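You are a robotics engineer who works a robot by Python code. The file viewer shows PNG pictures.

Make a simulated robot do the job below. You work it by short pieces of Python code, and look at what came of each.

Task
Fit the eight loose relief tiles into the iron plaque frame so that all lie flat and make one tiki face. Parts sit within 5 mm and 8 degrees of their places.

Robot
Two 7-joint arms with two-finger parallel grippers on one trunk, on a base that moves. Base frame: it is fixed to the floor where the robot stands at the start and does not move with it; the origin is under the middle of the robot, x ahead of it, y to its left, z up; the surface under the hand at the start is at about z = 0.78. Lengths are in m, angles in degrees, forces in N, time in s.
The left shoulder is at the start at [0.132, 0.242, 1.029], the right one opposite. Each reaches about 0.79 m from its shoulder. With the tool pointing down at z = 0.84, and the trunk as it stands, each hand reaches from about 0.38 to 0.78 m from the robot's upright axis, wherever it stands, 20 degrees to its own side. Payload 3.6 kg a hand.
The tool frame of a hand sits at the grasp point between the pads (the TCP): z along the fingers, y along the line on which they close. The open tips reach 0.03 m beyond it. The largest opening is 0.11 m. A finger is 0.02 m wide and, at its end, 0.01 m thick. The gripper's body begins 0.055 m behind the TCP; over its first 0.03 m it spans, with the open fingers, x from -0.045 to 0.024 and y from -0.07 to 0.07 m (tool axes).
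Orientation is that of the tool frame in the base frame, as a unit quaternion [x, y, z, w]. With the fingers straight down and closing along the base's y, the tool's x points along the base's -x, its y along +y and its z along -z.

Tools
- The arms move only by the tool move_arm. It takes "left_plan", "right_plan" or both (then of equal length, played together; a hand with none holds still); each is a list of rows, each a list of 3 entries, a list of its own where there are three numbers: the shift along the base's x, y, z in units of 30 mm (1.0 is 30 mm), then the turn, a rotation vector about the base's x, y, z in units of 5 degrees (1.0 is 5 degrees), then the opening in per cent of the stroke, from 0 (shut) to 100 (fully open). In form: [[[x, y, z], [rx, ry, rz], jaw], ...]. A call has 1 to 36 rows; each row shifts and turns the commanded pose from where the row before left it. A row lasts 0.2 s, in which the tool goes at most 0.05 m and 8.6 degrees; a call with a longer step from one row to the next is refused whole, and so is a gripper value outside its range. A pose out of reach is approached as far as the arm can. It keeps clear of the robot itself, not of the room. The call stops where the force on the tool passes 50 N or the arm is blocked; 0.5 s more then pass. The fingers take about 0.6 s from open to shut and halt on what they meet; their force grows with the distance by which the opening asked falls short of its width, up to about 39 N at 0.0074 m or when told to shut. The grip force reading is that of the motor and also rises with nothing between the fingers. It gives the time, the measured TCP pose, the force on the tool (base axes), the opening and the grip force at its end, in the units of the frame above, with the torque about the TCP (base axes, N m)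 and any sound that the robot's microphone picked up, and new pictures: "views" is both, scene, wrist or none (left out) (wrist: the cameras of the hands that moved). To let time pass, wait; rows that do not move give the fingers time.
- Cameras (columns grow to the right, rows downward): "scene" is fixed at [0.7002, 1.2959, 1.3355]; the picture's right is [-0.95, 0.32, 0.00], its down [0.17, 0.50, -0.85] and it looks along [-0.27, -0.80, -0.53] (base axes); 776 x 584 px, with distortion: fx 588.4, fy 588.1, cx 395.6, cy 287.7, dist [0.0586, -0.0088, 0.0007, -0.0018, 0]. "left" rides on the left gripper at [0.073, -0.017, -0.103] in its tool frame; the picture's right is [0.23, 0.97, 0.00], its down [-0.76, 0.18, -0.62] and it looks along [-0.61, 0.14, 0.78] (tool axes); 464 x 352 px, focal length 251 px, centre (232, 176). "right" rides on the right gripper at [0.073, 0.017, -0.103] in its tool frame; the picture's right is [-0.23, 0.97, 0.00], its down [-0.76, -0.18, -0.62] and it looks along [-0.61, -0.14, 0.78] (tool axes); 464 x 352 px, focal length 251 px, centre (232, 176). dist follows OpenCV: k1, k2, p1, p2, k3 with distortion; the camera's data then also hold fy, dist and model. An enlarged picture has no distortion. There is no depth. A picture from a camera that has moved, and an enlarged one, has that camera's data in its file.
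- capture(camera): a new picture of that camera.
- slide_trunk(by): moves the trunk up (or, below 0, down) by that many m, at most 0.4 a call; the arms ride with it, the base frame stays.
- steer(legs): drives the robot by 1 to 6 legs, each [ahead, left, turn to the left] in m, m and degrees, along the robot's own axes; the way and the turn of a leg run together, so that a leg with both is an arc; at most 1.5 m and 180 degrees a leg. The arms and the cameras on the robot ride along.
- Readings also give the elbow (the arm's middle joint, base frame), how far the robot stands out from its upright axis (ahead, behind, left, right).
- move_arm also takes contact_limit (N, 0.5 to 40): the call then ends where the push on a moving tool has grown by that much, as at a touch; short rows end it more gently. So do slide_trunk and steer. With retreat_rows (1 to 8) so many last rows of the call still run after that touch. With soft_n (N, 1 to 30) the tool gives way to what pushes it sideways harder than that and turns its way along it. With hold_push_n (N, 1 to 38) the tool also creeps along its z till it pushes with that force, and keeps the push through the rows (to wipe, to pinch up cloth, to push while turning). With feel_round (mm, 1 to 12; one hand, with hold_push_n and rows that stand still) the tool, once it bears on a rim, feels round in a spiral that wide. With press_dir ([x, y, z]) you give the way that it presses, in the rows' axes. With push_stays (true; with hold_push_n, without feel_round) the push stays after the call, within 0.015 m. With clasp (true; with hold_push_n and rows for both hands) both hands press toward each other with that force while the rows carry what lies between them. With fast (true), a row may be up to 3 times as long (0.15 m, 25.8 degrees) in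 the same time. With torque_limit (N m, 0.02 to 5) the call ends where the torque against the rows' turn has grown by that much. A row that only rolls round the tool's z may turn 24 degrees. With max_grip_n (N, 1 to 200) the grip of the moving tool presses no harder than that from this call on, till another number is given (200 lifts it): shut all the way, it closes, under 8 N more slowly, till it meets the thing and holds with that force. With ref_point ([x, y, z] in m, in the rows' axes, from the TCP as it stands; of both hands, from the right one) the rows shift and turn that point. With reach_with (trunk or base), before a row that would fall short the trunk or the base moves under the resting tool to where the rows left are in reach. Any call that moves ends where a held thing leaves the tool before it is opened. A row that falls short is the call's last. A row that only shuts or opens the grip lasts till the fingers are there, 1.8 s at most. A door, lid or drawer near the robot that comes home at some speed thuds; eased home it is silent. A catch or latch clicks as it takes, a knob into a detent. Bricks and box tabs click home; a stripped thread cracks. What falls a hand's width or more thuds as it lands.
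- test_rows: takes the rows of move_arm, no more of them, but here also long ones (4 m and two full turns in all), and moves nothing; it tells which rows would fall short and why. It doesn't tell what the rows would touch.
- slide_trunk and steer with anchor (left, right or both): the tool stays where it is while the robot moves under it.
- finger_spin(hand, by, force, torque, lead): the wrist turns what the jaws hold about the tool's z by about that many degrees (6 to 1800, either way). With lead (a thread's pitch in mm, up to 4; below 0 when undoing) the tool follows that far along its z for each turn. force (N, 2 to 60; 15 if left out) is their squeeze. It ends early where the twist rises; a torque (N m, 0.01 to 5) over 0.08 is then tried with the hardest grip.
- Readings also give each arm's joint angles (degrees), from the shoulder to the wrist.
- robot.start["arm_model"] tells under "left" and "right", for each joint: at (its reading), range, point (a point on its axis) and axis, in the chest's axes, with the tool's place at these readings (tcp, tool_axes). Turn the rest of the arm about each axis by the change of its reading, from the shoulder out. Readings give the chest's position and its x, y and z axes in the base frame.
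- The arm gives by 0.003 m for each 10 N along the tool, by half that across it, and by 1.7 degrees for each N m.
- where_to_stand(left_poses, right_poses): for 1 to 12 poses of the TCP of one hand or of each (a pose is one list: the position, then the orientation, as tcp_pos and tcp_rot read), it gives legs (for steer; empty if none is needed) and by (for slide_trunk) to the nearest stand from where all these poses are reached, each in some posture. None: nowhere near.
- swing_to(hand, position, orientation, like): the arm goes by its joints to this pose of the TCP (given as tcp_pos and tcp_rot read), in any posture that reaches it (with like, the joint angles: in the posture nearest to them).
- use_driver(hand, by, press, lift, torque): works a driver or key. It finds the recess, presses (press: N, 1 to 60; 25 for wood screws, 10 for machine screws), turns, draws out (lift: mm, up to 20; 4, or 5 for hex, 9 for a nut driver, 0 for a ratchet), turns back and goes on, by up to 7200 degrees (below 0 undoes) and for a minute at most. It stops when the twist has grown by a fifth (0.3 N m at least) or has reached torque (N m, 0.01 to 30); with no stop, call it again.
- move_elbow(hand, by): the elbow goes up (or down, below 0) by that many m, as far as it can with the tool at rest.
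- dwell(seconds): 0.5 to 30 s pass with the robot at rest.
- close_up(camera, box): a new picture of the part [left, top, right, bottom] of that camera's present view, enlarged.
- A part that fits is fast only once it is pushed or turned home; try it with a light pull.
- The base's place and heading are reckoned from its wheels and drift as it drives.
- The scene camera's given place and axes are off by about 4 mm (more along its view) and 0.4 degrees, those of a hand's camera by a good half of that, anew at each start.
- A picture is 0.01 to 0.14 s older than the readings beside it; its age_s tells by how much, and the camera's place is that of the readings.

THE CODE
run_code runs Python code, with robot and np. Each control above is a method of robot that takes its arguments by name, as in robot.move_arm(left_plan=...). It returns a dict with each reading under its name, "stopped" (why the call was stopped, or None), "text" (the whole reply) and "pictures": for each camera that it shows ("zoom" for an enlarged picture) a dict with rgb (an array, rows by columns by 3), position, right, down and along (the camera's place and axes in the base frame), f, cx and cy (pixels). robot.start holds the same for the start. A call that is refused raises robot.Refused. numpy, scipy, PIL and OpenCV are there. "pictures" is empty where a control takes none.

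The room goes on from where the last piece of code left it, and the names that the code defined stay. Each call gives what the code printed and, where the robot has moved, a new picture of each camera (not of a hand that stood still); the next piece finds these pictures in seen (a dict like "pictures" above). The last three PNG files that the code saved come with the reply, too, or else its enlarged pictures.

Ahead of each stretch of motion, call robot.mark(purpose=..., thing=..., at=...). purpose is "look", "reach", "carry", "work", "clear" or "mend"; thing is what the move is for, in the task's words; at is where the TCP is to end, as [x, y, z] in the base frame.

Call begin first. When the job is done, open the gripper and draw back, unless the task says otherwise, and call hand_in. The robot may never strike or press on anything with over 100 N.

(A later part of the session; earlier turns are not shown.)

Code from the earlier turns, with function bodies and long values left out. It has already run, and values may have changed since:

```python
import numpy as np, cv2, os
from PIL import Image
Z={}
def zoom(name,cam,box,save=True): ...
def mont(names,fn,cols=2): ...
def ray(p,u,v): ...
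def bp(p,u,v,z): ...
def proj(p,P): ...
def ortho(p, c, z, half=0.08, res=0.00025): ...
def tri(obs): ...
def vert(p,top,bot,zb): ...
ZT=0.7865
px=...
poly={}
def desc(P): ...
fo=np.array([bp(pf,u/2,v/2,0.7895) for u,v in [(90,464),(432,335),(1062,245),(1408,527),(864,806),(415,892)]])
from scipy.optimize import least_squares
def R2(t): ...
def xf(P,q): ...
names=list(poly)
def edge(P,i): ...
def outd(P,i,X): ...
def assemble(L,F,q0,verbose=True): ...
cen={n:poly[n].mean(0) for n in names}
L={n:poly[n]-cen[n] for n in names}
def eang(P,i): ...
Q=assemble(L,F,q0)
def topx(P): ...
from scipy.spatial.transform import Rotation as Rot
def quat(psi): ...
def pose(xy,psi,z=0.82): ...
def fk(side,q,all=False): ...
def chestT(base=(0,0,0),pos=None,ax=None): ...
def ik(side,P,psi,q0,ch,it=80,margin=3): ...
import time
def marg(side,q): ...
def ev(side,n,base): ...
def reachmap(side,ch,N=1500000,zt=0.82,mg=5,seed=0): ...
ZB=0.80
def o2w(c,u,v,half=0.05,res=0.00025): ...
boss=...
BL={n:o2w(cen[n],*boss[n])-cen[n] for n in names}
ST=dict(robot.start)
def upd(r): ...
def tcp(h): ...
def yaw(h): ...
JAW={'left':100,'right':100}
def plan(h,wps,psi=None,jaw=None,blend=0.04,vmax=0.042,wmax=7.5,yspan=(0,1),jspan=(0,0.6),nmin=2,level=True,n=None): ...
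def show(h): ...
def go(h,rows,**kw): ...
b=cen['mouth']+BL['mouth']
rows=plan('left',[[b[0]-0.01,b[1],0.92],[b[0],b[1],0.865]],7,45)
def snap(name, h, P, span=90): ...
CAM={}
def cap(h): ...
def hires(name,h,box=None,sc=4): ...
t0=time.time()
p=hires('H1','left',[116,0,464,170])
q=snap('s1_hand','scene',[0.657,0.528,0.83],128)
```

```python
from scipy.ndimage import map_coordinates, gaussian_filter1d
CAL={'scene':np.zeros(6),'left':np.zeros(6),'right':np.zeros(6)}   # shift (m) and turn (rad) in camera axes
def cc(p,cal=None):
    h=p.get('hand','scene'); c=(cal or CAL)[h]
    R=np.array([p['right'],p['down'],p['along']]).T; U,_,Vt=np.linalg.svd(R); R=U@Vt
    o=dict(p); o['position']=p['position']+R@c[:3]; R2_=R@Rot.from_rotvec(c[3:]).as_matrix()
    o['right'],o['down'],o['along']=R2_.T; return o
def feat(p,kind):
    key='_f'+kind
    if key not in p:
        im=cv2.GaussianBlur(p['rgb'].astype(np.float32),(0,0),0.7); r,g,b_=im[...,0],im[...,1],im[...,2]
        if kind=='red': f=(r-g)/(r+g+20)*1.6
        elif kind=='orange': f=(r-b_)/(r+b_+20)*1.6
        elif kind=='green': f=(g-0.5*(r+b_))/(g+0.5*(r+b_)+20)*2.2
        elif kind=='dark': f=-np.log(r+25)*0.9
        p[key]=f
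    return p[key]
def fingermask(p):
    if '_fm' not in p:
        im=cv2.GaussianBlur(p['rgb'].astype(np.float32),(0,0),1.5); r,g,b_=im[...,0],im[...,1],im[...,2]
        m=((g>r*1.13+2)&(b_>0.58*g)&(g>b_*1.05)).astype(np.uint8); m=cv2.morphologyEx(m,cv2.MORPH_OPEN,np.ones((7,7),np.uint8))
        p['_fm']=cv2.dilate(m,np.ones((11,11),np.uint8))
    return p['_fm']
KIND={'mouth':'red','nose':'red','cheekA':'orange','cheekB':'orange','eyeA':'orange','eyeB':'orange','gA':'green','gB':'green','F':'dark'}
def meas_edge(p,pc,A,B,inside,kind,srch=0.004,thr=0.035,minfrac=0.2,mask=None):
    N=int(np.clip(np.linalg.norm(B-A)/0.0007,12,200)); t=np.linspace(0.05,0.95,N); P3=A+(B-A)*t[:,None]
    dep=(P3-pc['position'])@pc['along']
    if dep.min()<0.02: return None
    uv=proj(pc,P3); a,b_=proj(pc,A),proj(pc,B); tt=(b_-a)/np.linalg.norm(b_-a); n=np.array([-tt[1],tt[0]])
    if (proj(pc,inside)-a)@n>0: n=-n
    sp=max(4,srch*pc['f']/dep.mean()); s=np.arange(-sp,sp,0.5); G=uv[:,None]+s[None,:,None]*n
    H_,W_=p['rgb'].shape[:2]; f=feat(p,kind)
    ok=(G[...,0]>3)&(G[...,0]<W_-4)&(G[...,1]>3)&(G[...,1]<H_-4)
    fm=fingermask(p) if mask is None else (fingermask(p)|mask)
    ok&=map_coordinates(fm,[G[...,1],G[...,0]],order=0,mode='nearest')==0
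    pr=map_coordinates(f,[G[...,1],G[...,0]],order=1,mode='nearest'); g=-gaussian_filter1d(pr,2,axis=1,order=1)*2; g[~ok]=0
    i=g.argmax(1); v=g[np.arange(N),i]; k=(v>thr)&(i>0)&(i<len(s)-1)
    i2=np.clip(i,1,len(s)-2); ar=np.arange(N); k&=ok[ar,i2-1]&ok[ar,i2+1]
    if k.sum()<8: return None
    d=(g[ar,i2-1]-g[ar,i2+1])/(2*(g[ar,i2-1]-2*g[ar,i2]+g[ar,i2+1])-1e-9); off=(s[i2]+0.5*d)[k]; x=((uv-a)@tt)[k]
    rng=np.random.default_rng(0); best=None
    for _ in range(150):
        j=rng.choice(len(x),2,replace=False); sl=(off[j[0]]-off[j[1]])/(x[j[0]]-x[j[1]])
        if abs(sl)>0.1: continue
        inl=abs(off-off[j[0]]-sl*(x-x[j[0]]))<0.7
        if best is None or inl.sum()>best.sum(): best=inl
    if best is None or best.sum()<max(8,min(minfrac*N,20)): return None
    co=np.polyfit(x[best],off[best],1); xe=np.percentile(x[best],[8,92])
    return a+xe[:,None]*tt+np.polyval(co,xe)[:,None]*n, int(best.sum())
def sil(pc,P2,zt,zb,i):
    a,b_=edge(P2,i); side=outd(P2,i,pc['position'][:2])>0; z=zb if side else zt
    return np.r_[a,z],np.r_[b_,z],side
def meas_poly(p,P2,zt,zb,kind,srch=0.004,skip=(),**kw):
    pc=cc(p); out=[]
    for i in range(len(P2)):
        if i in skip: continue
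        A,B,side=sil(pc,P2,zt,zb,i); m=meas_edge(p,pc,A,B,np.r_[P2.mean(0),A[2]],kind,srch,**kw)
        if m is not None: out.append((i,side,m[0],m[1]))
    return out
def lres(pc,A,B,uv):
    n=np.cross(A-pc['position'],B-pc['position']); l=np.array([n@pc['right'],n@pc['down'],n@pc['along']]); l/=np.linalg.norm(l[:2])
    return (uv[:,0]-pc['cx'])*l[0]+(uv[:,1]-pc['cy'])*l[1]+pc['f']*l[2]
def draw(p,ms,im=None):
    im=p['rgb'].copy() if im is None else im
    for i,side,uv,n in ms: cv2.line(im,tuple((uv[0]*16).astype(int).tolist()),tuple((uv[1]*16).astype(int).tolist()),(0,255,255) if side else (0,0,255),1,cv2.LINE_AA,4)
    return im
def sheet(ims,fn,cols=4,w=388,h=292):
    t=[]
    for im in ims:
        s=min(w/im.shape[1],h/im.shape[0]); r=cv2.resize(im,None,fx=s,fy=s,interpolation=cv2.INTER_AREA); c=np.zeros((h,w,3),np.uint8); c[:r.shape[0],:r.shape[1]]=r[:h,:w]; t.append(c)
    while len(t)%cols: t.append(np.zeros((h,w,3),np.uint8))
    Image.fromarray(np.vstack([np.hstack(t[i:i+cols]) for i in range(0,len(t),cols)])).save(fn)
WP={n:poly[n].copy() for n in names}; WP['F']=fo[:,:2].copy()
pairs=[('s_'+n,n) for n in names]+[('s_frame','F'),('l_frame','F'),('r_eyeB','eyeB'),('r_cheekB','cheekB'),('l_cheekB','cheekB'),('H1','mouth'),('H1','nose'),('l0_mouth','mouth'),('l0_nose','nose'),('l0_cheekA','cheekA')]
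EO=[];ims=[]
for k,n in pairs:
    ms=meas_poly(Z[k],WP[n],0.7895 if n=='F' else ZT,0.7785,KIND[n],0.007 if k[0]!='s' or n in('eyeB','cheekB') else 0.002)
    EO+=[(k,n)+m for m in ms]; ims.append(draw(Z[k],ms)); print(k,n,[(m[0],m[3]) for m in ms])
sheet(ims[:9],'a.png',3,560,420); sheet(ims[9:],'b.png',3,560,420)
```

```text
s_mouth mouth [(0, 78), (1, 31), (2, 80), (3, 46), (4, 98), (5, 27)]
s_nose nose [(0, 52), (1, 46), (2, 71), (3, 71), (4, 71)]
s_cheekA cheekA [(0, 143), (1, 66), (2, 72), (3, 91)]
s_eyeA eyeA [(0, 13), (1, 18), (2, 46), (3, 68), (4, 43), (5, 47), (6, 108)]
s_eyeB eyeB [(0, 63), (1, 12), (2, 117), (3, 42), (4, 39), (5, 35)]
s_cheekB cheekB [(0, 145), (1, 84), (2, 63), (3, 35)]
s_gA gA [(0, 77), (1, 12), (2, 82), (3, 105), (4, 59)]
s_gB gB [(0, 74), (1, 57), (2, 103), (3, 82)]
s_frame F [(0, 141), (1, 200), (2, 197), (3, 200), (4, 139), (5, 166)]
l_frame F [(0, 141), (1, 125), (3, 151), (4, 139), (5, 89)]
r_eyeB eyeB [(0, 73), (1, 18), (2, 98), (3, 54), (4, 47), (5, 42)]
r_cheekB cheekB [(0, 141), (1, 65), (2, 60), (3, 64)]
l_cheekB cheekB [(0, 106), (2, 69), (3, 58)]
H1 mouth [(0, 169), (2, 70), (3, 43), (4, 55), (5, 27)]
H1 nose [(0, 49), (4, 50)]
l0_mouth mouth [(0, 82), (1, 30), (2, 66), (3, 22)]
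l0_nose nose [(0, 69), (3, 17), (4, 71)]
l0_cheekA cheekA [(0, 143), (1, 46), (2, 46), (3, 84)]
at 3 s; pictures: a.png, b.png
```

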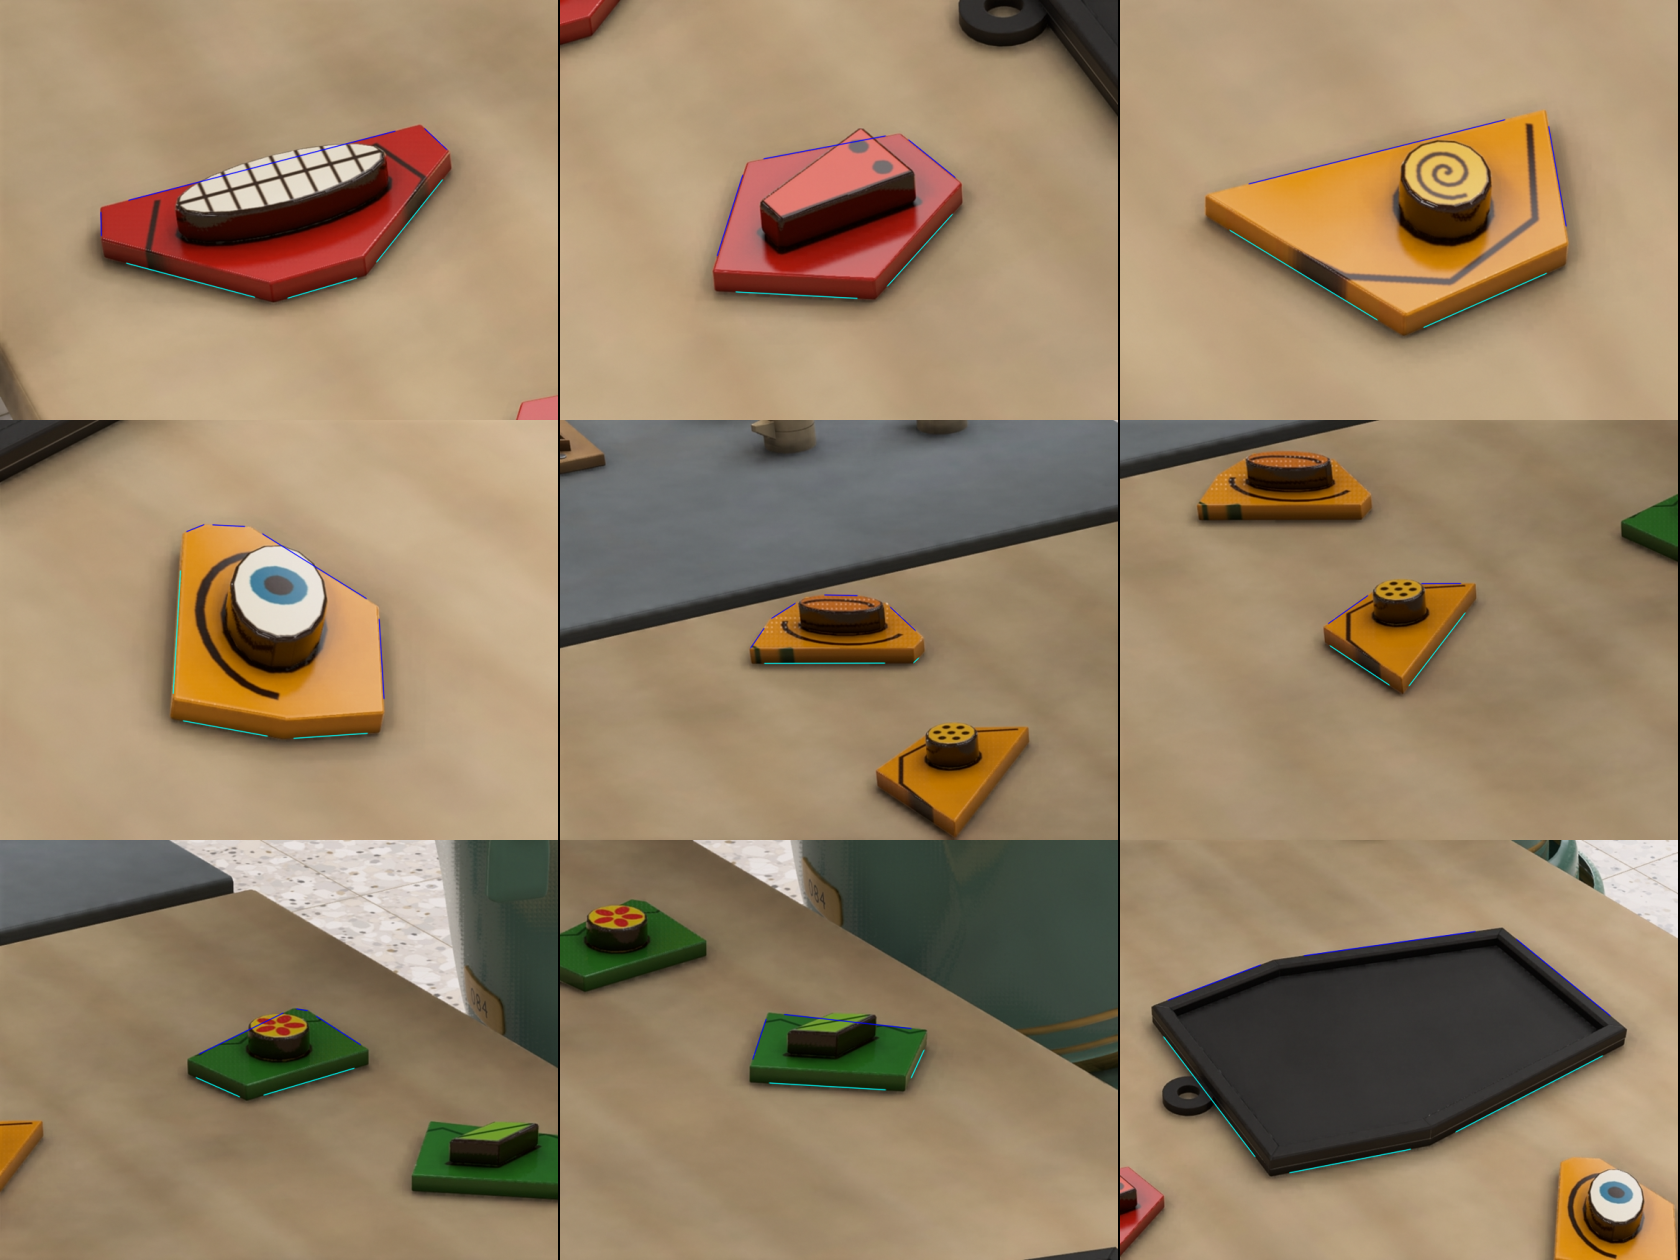

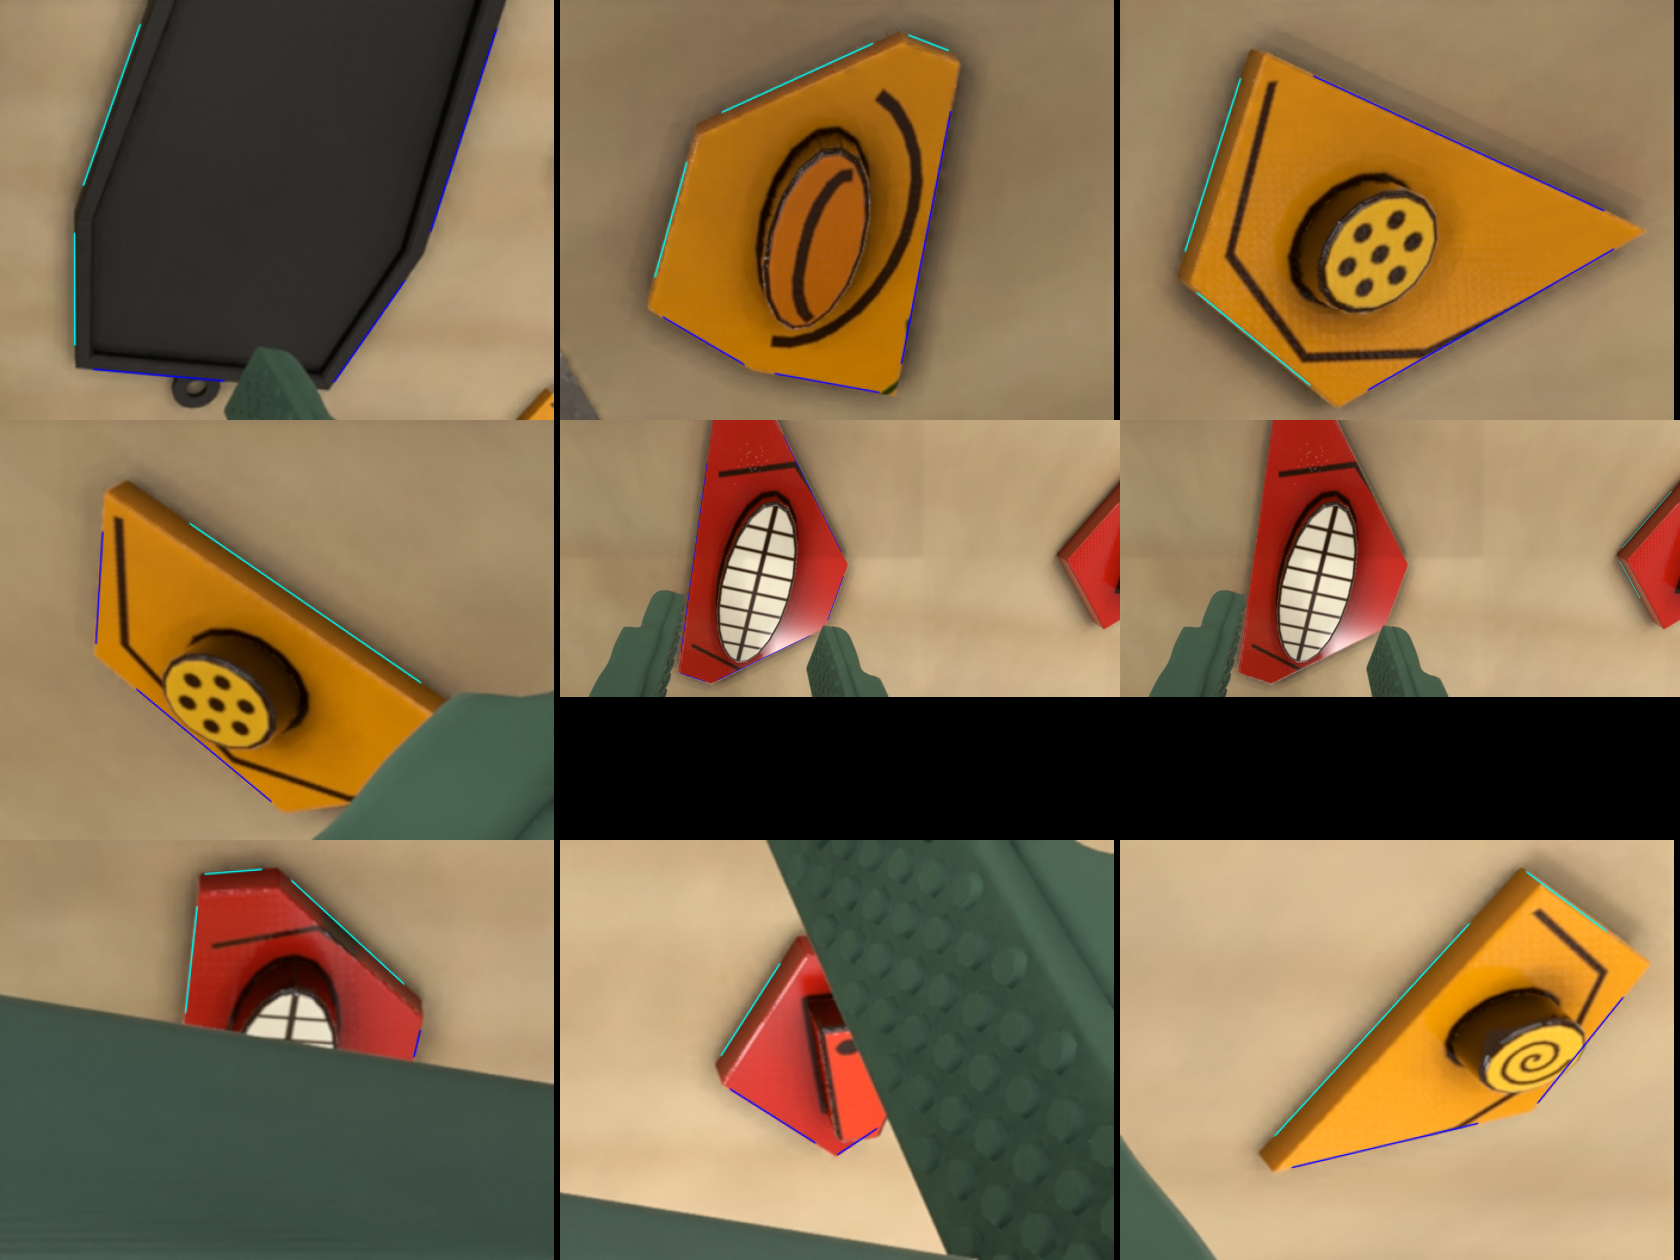

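```python
FO=[('l_f1',(358,53),1,-1,0.11),('l_f1',(358,204),-1,-1,0.11),('l_f2',(174,60),1,1,0.11),('l_f2',(110,180),-1,1,0.11),
('r_f1',(281,62),1,-1,0.11),('r_f1',(343,178),-1,-1,0.11),('r_f2',(98,65),1,1,0.11),('r_f2',(98,214),-1,1,0.11),
('H1',(308,433),1,-1,0.0491),('H1',(653,510),1,1,0.0491),('H1',(612,619),-1,1,0.0491)]
SO=[('s1_hand',tcp('left'),(408,338),[0,0.0491/2+0.0085,0.029]),('s1_hand',tcp('left'),(310,224),[-0.0098,-0.0491/2-0.001,0.03])]
G={'z0':0.7785,'tt':0.008,'fh':0.011,'hx':0.0098,'dy':0.001,'tz':0.03}
GP={'z0':(0.7785,0.005),'tt':(0.008,0.0005),'fh':(0.0115,0.001),'hx':(0.0098,0.0005),'dy':(0.0007,0.0007),'tz':(0.03,0.0005)}
def vkey(p): return None if 'tcp' not in p else (p['hand'],)+tuple(p['tcp'][0].round(4))
def BA(EO,verbose=True):
    objs=sorted(set(e[1] for e in EO)); views=sorted(set(vkey(Z[e[0]]) for e in EO if vkey(Z[e[0]])))
    gk=list(G); x0=np.r_[CAL['scene'],CAL['left'],CAL['right'],[G[k] for k in gk],np.zeros(6*len(views)),np.concatenate([WP[n].ravel() for n in objs])]
    def unpack(x):
        cal={'scene':x[:6],'left':x[6:12],'right':x[12:18]}; g=dict(zip(gk,x[18:18+len(gk)])); i=18+len(gk)
        vw={v:x[i+6*j:i+6*j+6] for j,v in enumerate(views)}; i+=6*len(views); wp={}
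        for n in objs: wp[n]=x[i:i+WP[n].size].reshape(-1,2); i+=WP[n].size
        return cal,g,vw,wp
    def res(x,det=False):
        cal,g,vw,wp=unpack(x); out=[]; pcs={}
        for k,n,i,side,uv,cnt in EO:
            if k not in pcs:
                p=Z[k]; h=p.get('hand','scene'); pcs[k]=cc(p,{h:cal[h]+(vw[vkey(p)] if h!='scene' else 0)})
            pc=pcs[k]; z=g['z0']+(0 if side else g['fh' if n[0]=='F' else 'tt']); a,b_=edge(wp[n],i)
            dep=(np.r_[(a+b_)/2,z]-pc['position'])@pc['along']
            out.append(lres(pc,np.r_[a,z],np.r_[b_,z],uv)*dep/pc['f']/0.00015)
        if det: return out
        for k,uv,sx,sy,w in FO:
            p=Z[k]; P=p['tcp'][0]+p['tcp'][1].apply([sx*g['hx'],sy*(w/2+g['dy']),g['tz']]); out.append((proj(cc(p,cal),P)-uv)*0.15/p['f']/0.0004)
        for k,T,uv,X in SO: out.append((proj(cc(Z[k],cal),T[0]+T[1].apply(X))-uv)/4)
        out.append(cal['scene']/np.r_[.003,.003,.005,[.005]*3])
        for h in['left','right']: out.append(cal[h]/np.r_[.002,.002,.003,[.0035]*3])
        out.append([(g[k]-GP[k][0])/GP[k][1] for k in gk])
        for v in views: out.append(vw[v]/np.r_[[.0003]*3,[.001]*3])
        for n in objs: out.append((wp[n]-WP[n]).ravel()/0.02)
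        return np.concatenate(out)
    s=least_squares(res,x0,loss='soft_l1',f_scale=1.5,x_scale=0.001,max_nfev=25)
    cal,g,vw,wp=unpack(s.x); CAL.update({k:v.copy() for k,v in cal.items()}); G.update(g); WP.update({k:v.copy() for k,v in wp.items()})
    if verbose:
        sd=np.sqrt(np.diag(np.linalg.inv(s.jac.T@s.jac)))
        for j,h in enumerate(['scene','left','right']): print(h,(cal[h][:3]*1000).round(2),np.degrees(cal[h][3:]).round(3),'sd',(sd[6*j:6*j+3]*1000).round(2))
        print({k:(round(v*1000,2),round(sd[18+j]*1000,2)) for j,(k,v) in enumerate(g.items())})
        for v in views: print(v[0],np.round(v[1:],3),(vw[v][:3]*1000).round(2),np.degrees(vw[v][3:]).round(3))
        d=res(s.x,True); print('rms mm',np.sqrt(np.mean(np.square(d)))*0.15,[(e[0],e[1],e[2],(r*0.15).round(2)) for e,r in zip(EO,d) if abs(r).max()>3])
    return s
EO=[e for e in EO if not(e[0]=='s_eyeB' and e[2]==5) and not (e[0]=='l0_nose' and e[2]==3) and not (e[0]=='H1' and e[1]=='nose' and e[2]==4)]
t0=time.time(); s=BA(EO); print(time.time()-t0)
print('boss',tri([(cc(Z['H1']),485,431),(cc(Z['s1_hand']),398,391)]),bp(cc(Z['H1']),485,431,G['z0']+0.0215))
desc(WP['mouth']);desc(WP['F'])
```

```text
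scene [2.57 0.48 0.54] [ 0.065 -0.061  0.032] sd [1.23 0.83 1.44]
left [-0.32  1.11  1.85] [-0.002 -0.006  0.209] sd [0.27 0.43 0.77]
right [ 0.47 -0.72 -3.13] [ 0.258  0.033 -0.043] sd [0.44 0.6  0.87]
{'z0': (np.float64(780.19), np.float64(0.75)), 'tt': (np.float64(8.1), np.float64(0.12)), 'fh': (np.float64(11.82), np.float64(0.28)), 'hx': (np.float64(9.9), np.float64(0.18)), 'dy': (np.float64(0.84), np.float64(0.28)), 'tz': (np.float64(29.74), np.float64(0.5))}
left [0.362 0.449 1.038] [-0.18  0.51  0.02] [-0.037 -0.007  0.032]
left [0.657 0.528 0.869] [ 0.15 -0.25 -0.07] [0.026 0.007 0.003]
right [0.466 0.01  1.064] [-0.05 -0.03 -0.01] [ 0.019 -0.006  0.012]
rms mm 0.10259415280779996 [('s_frame', 'F', 5, array([-0.1 , -0.46]))]
52.96882605552673
boss (array([0.6564, 0.5306, 0.8022]), array([0.6, 0.6])) [0.6571887  0.53053896 0.80169423]
    [718.5 509.2] int 101.0  edge 117.9 dir -172.6
    [601.6 494. ] int 101.3  edge 21.4 dir 108.7
    [594.7 514.3] int 124.3  edge 66.5 dir 53.0
    [634.8 567.4] int 135.5  edge 33.1 dir 8.5
    [667.5 572.3] int 131.3  edge 68.4 dir -40.3
    [719.7 528.1] int 126.7  edge 18.9 dir -93.6
    [493.4 517.3] int 99.5  edge 97.0 dir -163.6
    [400.3 489.9] int 159.8  edge 167.5 dir 176.2
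    [233.2 501. ] int 100.9  edge 138.3 dir 97.1
    [216.2 638.3] int 100.9  edge 167.7 dir 18.0
    [375.7 690.1] int 159.6  edge 97.4 dir -2.4
    [473. 686.] int 99.3  edge 169.9 dir -83.1
at 3 s; pictures: none, as the robot has not moved
```

```python
rows=plan('left',[[0.6568,0.5304,0.8225]],7.4,45,vmax=0.02)
r=go('left',rows)
p=hires('H2','left',[116,0,348,250])
Image.fromarray(p['rgb']).save('a.png')
q=snap('s2_hand','scene',[0.657,0.528,0.80],128)
Image.fromarray(q['rgb']).save('b.png')
```

```text
5 rows ["left joints allow a turn about the tool's z of: [190.0, -150.0]"]
left pos [0.657, 0.5307, 0.8204] ypr [7.34 0.11 0.12] F [0.1, -0.4, 0.0] w 0.0491 gf 0.0 q [-65.2, 142.0, 50.8, 23.9, 154.2, -97.6, 18.5] chest [0.1147, -0.0005, 1.0348]
at 5 s; pictures: scene, left, a.png, b.png
```

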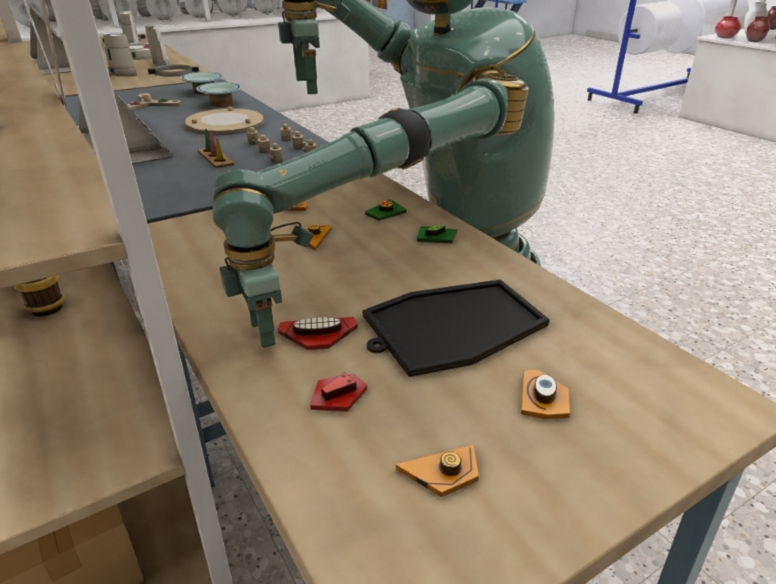

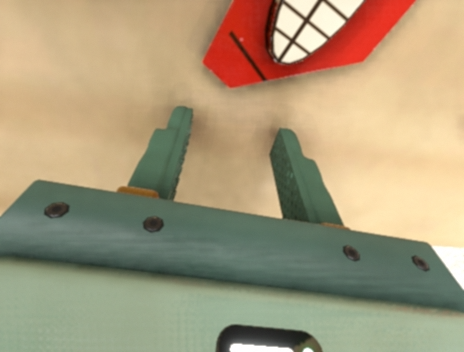

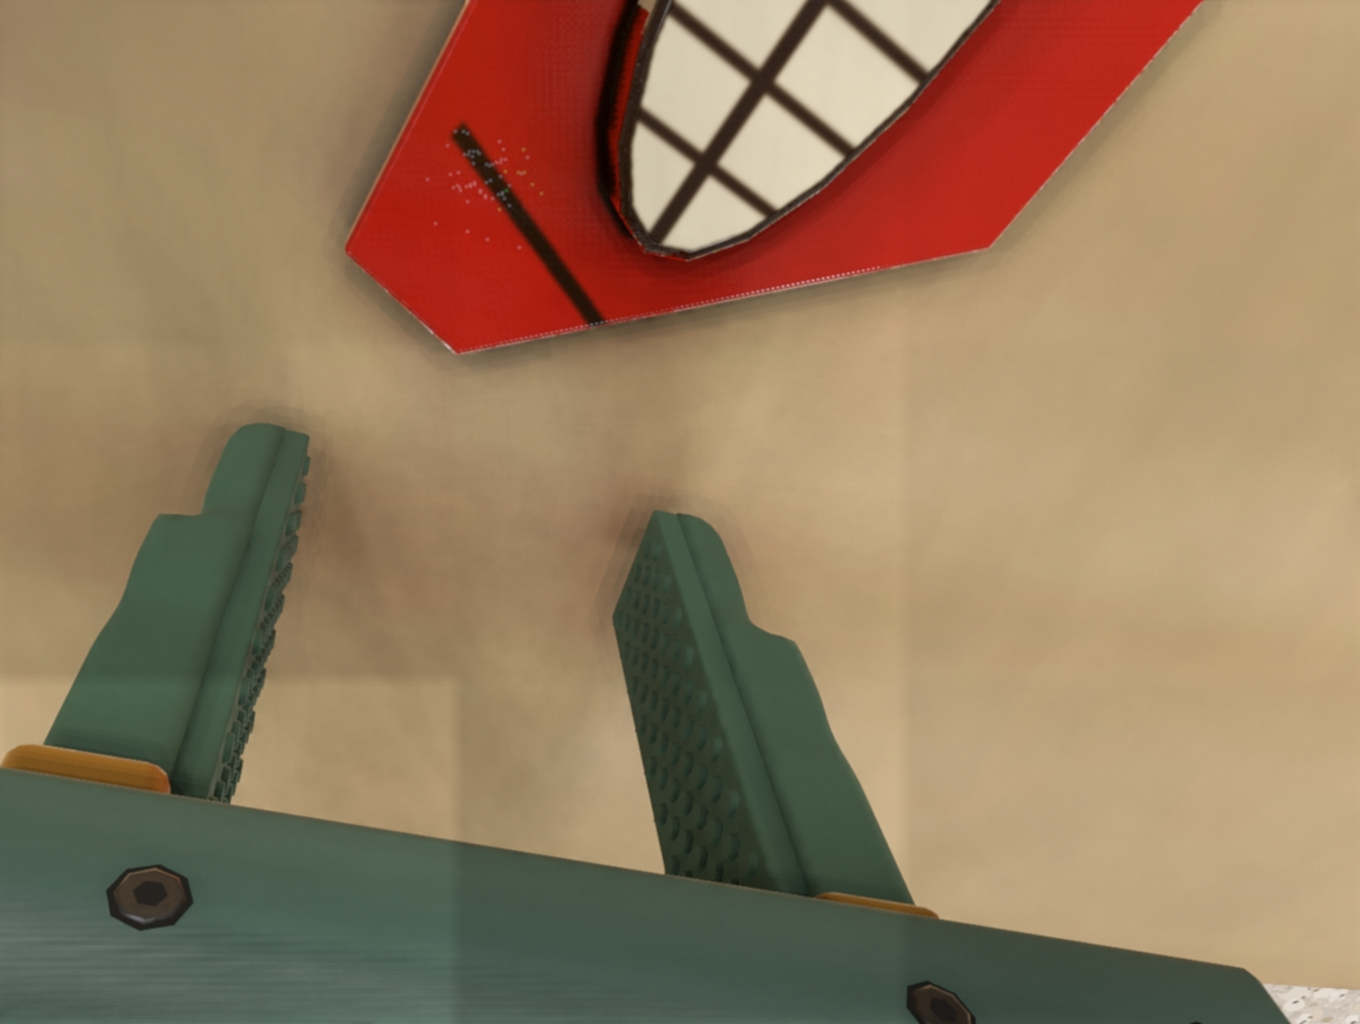

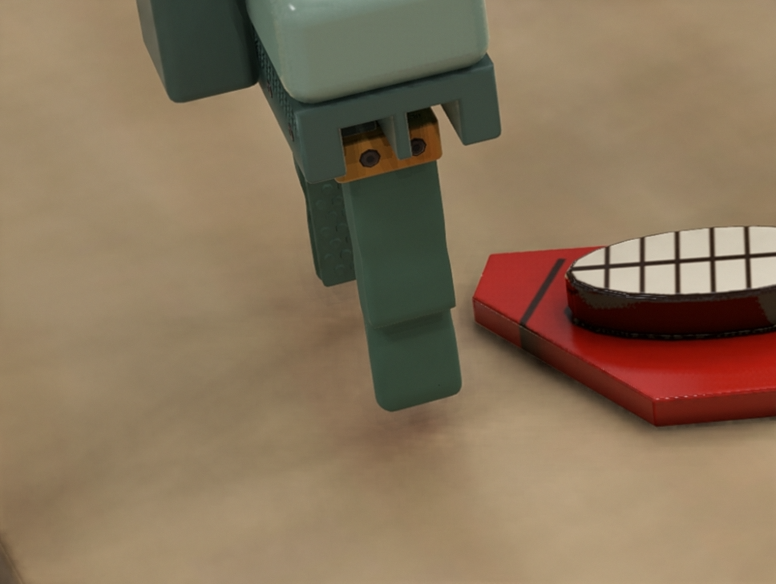

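```python
print(np.round([a[0]+a[1]+[a[2]] for a in rows],3))
print(r['text'])
c2=robot.capture(camera='scene')['pictures']['scene']
q=snap('s2_mouth','scene',[0.58,0.55,0.79],160)
q2=snap('s2_arm','scene',[0.6,0.52,0.93],260)
Image.fromarray(q['rgb']).save('a.png');Image.fromarray(q2['rgb']).save('b.png')
```

```text
[[-1.00e-03  9.00e-03 -1.50e-01 -5.00e-03 -0.00e+00  8.00e-03  4.50e+01]
 [-2.00e-03  2.20e-02 -3.64e-01 -5.00e-03 -0.00e+00  1.90e-02  4.50e+01]
 [-3.00e-03  3.10e-02 -5.14e-01 -5.00e-03 -0.00e+00  2.70e-02  4.50e+01]
 [-2.00e-03  2.20e-02 -3.64e-01 -5.00e-03 -0.00e+00  1.90e-02  4.50e+01]
 [-1.00e-03  9.00e-03 -1.50e-01 -5.00e-03 -0.00e+00  8.00e-03  4.50e+01]]
clock: 4.6
left_tcp_pos: [0.657, 0.5307, 0.8204]
left_tcp_rot: [-0.064, 0.998, 0.001, -0.001]
left_ft_force: [0.1, -0.4, 0.0]
left_wrist_torque: [-0.03, -0.01, -0.03]
left_grip_width: 0.0491
left_grip_force: 0.0
left_joint angles: [-65.2, 142.0, 50.8, 23.9, 154.2, -97.6, 18.5]
left_elbow: [0.3917, 0.4128, 1.0392]
right_tcp_pos: [0.4662, 0.0104, 1.0641]
right_tcp_rot: [0.0, 1.0, 0.0, -0.001]
right_ft_force: [0.2, -0.1, 1.0]
right_wrist_torque: [0.01, 0.01, 0.02]
right_grip_width: 0.11
right_grip_force: 0.0
right_joint angles: [144.8, 9.4, -93.0, 87.1, -93.2, 116.5, -140.7]
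right_elbow: [0.384, -0.2624, 1.2123]
left joints allow a turn about the tool's z of: [190.0, -150.0]
trunk travel left (down, up): [-0.149, 0.614]
robot x, y, heading: [-0.0018, -0.0008, -0.0]
stands out: [0.705, 0.277, 0.589, 0.322]
chest position: [0.1147, -0.0005, 1.0348]
chest axes: [[0.9488, -0.0001, -0.316], [0.0, 1.0, -0.0003], [0.316, 0.0002, 0.9488]]
at 5 s; pictures: a.png, b.png
```

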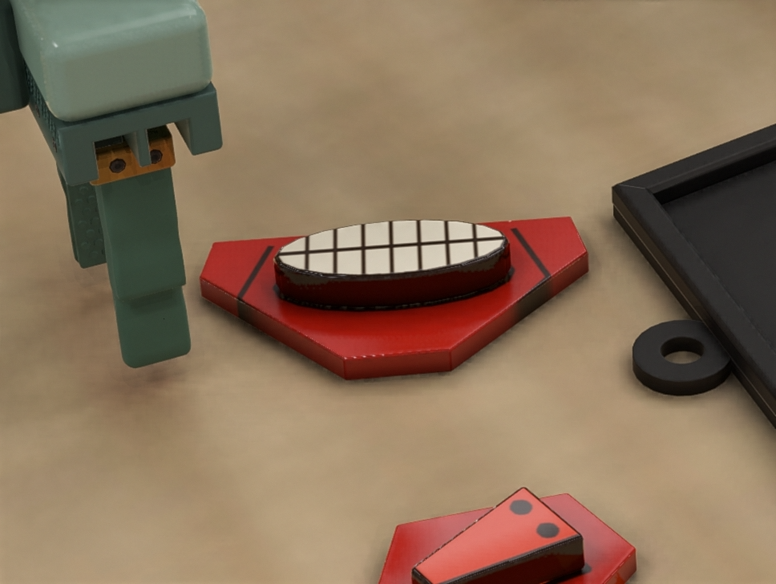

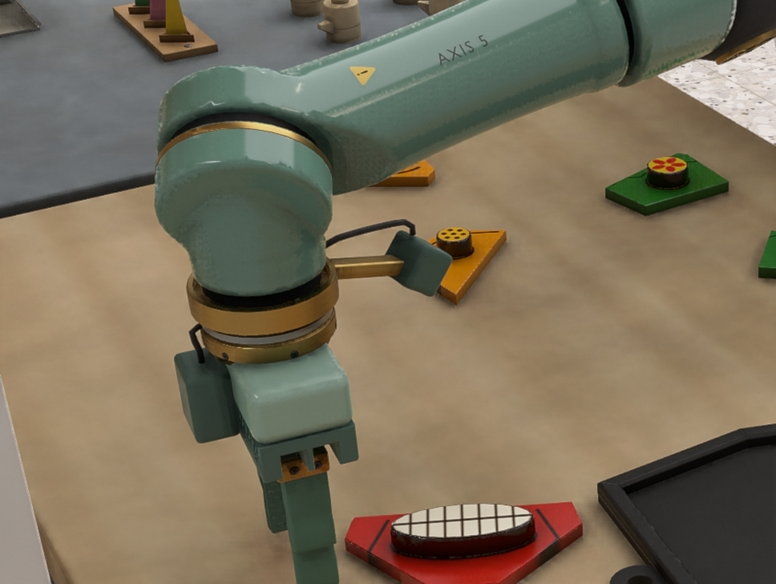

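```python
def relocal():
    for n in names:
        L[n]=WP[n]-WP[n].mean(0)
BW={n:None for n in names}
# boss tops again with calibrated cameras
for n in names:
    k=px[n][0]; uv=proj(Z[k],np.r_[cen[n]+BL[n],ZB]); BW[n]=bp(cc(Z[k]),*uv,0.802)[:2]
BW['mouth']=np.array([0.6568,0.5306])
L={n:WP[n]-BW[n] for n in names}     # local origin = boss centre
POSE={n:np.r_[BW[n],0.] for n in names}
def fit_pose(ks,P2,q,zt,zb,kind,srchs=(0.006,0.002),skip=(),freez=False,verbose=True,mask=None):
    q=np.array(q,float); dz=0
    for sr in srchs:
        M=[(k,m) for k in ks for m in meas_poly(Z[k],xf(P2,q),zt+dz,zb+dz,kind,sr,skip=skip.get(k,()) if isinstance(skip,dict) else skip,mask=mask)]
        pcs={k:cc(Z[k]) for k in ks}; qi=q.copy()
        def res(x):
            W=xf(P2,x[:3]); out=[]
            for k,(i,side,uv,cnt) in M:
                a,b_=edge(W,i); z=(zb if side else zt)+x[3]; pc=pcs[k]; dep=(np.r_[(a+b_)/2,z]-pc['position'])@pc['along']
                out.append(lres(pc,np.r_[a,z],np.r_[b_,z],uv)*dep/pc['f']*1000)
            return np.r_[np.concatenate(out),(x[:3]-qi)*[10,10,0.3],x[3]*(20 if freez else 1e5)]
        s=least_squares(res,np.r_[q,dz],loss='cauchy',f_scale=0.3 if sr<0.003 else 1.0,x_scale=[1e-3,1e-3,0.02,1e-3]); q=s.x[:3]; dz=s.x[3]
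    if verbose: print('fit',(q[:2]*1000).round(2),round(np.degrees(q[2]),2),'dz %.2f'%(dz*1000),[(m[0],m[3],s.fun[2*j:2*j+2].round(2).tolist()) for j,(k,m) in enumerate(M)])
    fit_pose.M=M; fit_pose.dz=dz
    return q
ZT=0.7883;Z0=0.7802
b=bp(cc(Z['s2_mouth']),391,247,0.802); e1=bp(cc(Z['s2_mouth']),212,243,ZT); e2=bp(cc(Z['s2_mouth']),570,217,ZT)
a0=np.arctan2(*(e2-e1)[1::-1])-eang(L['mouth'],0); a0=(a0+np.pi)%(2*np.pi)-np.pi
print(b,np.degrees(a0))
q=fit_pose(['s2_mouth'],L['mouth'],[b[0],b[1],a0],ZT,Z0,'red')
q=fit_pose(['H2'],L['mouth'],q,ZT,Z0,'red')
q=fit_pose(['H2','s2_mouth'],L['mouth'],q,ZT,Z0,'red'); POSE['mouth']=q
# has anything else moved?
for n in names[1:]:
    snap('t','scene',np.r_[BW[n],ZT],128); print(n,(BW[n]*1000).round(1),end=' ')
    try: fit_pose(['t'],L[n],POSE[n],ZT,Z0,KIND[n],(0.002,))
    except Exception as e: print('hidden')
zoom('t','scene',[350,245,570,410],False); FC=WP['F'].mean(0); LF=WP['F']-FC; print(FC); fit_pose(['t'],LF,np.r_[FC,0],0.792,Z0,'dark',(0.002,))
```

```text
[0.57442422 0.54265437 0.802     ] -18.763791162910255
fit [574.74 541.87] -18.61 dz 0.00 [(0, 72, [-0.14, 0.05]), (1, 30, [0.02, -0.09]), (2, 84, [0.03, -0.02]), (3, 47, [-0.08, -0.02]), (4, 95, [0.07, -0.1]), (5, 26, [-0.05, -0.0])]
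fit [575.73 542.28] -18.33 dz 0.00 [(0, 38, [-0.06, 0.06]), (3, 43, [-0.17, 0.08]), (4, 56, [0.09, -0.01]), (5, 26, [0.03, -0.09])]
fit [574.89 542.24] -18.25 dz 0.00 [(0, 37, [0.04, 0.2]), (3, 42, [-0.34, -0.06]), (4, 48, [-0.22, -0.21]), (5, 26, [-0.73, -0.85]), (0, 72, [-0.55, 0.0]), (1, 30, [-0.21, -0.23]), (2, 86, [-0.01, 0.19]), (3, 47, [0.11, 0.27]), (4, 95, [0.28, 0.35]), (5, 26, [-0.05, 0.09])]
nose [578.8 691.9] fit [578.81 691.87] -0.04 dz 0.00 [(0, 52, [-0.07, -0.09]), (1, 46, [0.0, 0.04]), (2, 72, [-0.01, -0.05]), (3, 71, [-0.02, -0.04]), (4, 72, [-0.02, 0.04])]
cheekA [484.7 862.5] fit [484.55 862.42] 0.09 dz 0.00 [(0, 143, [-0.34, -0.23]), (1, 67, [-0.05, -0.12]), (2, 72, [-0.06, -0.04]), (3, 92, [-0.17, -0.11])]
eyeA [312.1 783.8] fit [312.18 783.67] 0.04 dz 0.00 [(0, 12, [-0.09, -0.09]), (1, 21, [-0.07, -0.05]), (2, 45, [-0.02, 0.06]), (3, 69, [-0.07, -0.06]), (4, 42, [-0.08, -0.05]), (5, 47, [-0.06, -0.05]), (6, 113, [-0.02, -0.01])]
eyeB [530.3  32.3] fit [530.69  32.7 ] 0.65 dz -0.00 [(0, 30, [0.06, -0.01]), (1, 20, [-0.01, -0.03]), (2, 64, [0.0, 0.06])]
cheekB [507.6 202.8] fit [507.67 203.  ] -0.07 dz 0.00 [(0, 144, [-0.01, -0.02]), (1, 30, [0.05, -0.05]), (2, 17, [-0.02, -0.02]), (3, 41, [-0.13, 0.15])]
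gA [331.7 139.7] fit [331.76 139.69] -0.02 dz 0.00 [(0, 75, [-0.0, -0.02]), (1, 12, [0.05, -0.07]), (2, 84, [-0.01, -0.0]), (3, 106, [0.01, -0.03]), (4, 62, [-0.05, 0.03])]
gB [272.2 288.5] fit [272.15 288.39] -0.22 dz -0.00 [(0, 74, [0.08, -0.04]), (1, 58, [0.01, -0.01]), (2, 103, [0.07, -0.03]), (3, 83, [-0.08, 0.08])]
[0.36527841 0.58709719]
fit [365.45 587.23] 0.1 dz 0.00 [(0, 138, [-0.34, -0.25]), (1, 200, [-0.32, -0.03]), (2, 197, [-0.2, -0.1]), (3, 200, [-0.09, -0.06]), (4, 139, [-0.15, -0.21]), (5, 166, [-0.02, -0.21])]
at 5 s; pictures: 084_zoom.png, 085_zoom.png, 086_zoom.png
```

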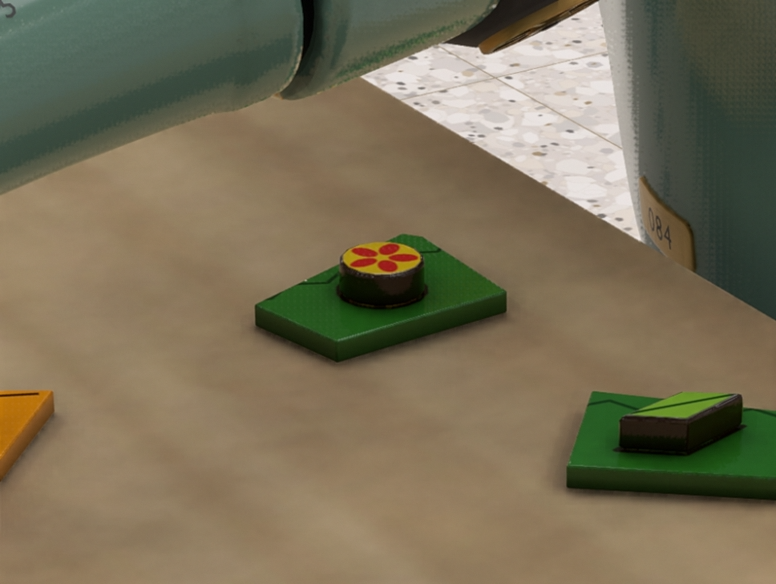

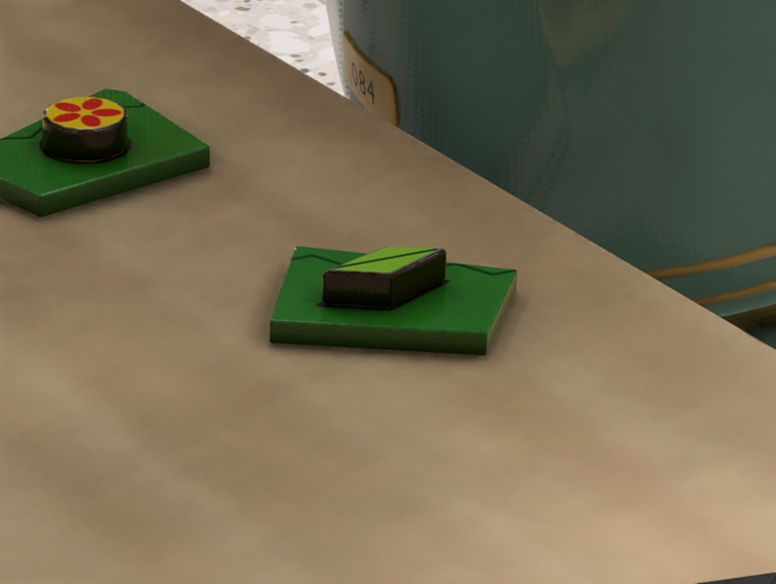

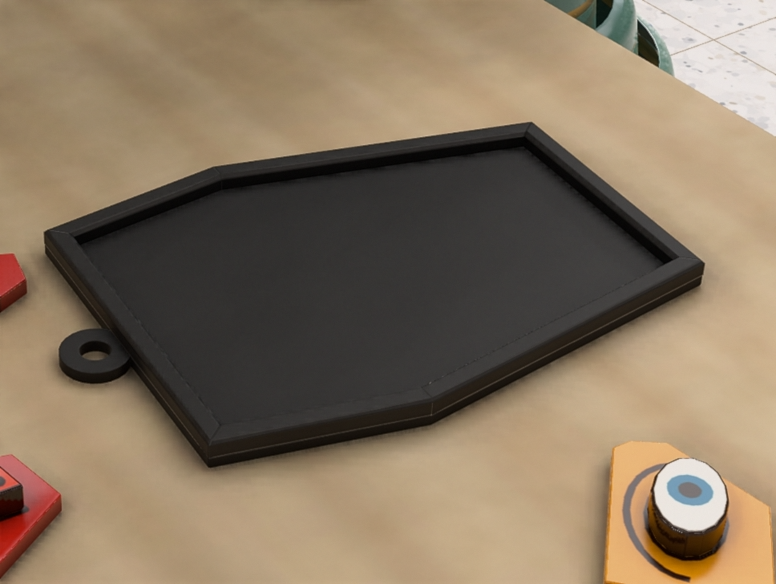

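```python
p0,_=tcp('left'); b=POSE['mouth'][:2]
robot.mark(purpose='mend',thing='mouth tile (shifted on the table)',at=[float(b[0]),float(b[1]),0.8215])
rows=plan('left',[[p0[0],p0[1],0.858],[b[0],b[1],0.858],[b[0],b[1],0.822]],-11,47,blend=0.018,vmax=0.022,yspan=(0.15,0.75))
print(robot.test_rows(left_plan=rows)['text'])
r=go('left',rows)
p=hires('H3','left',[116,0,348,250])
Image.fromarray(p['rgb']).save('a.png')
q=snap('s3_hand','scene',[b[0],b[1],0.80],128)
Image.fromarray(q['rgb']).save('b.png')
q=fit_pose(['H3'],L['mouth'],POSE['mouth'],ZT,Z0,'red',freez=True)
```

```text
every row is in reach
9 rows ["left joints allow a turn about the tool's z of: [190.0, -180.0]"]
left pos [0.5751, 0.5427, 0.8237] ypr [-1.114e+01 -1.100e-01  1.000e-02] F [-0.5, 0.4, 0.0] w 0.0521 gf 0.1 q [-51.2, 117.4, 52.8, 66.3, 133.7, -91.6, 14.9] chest [0.1129, 0.0006, 1.0356]
fit [575.92 542.56] -18.93 dz -0.82 [(0, 78, [-0.16, -0.79]), (1, 25, [0.05, 0.16]), (2, 69, [0.02, -0.2]), (3, 13, [-0.09, -0.25]), (4, 60, [0.34, 0.06]), (5, 26, [0.08, -0.07])]
at 7 s; pictures: scene, left, a.png, b.png
```

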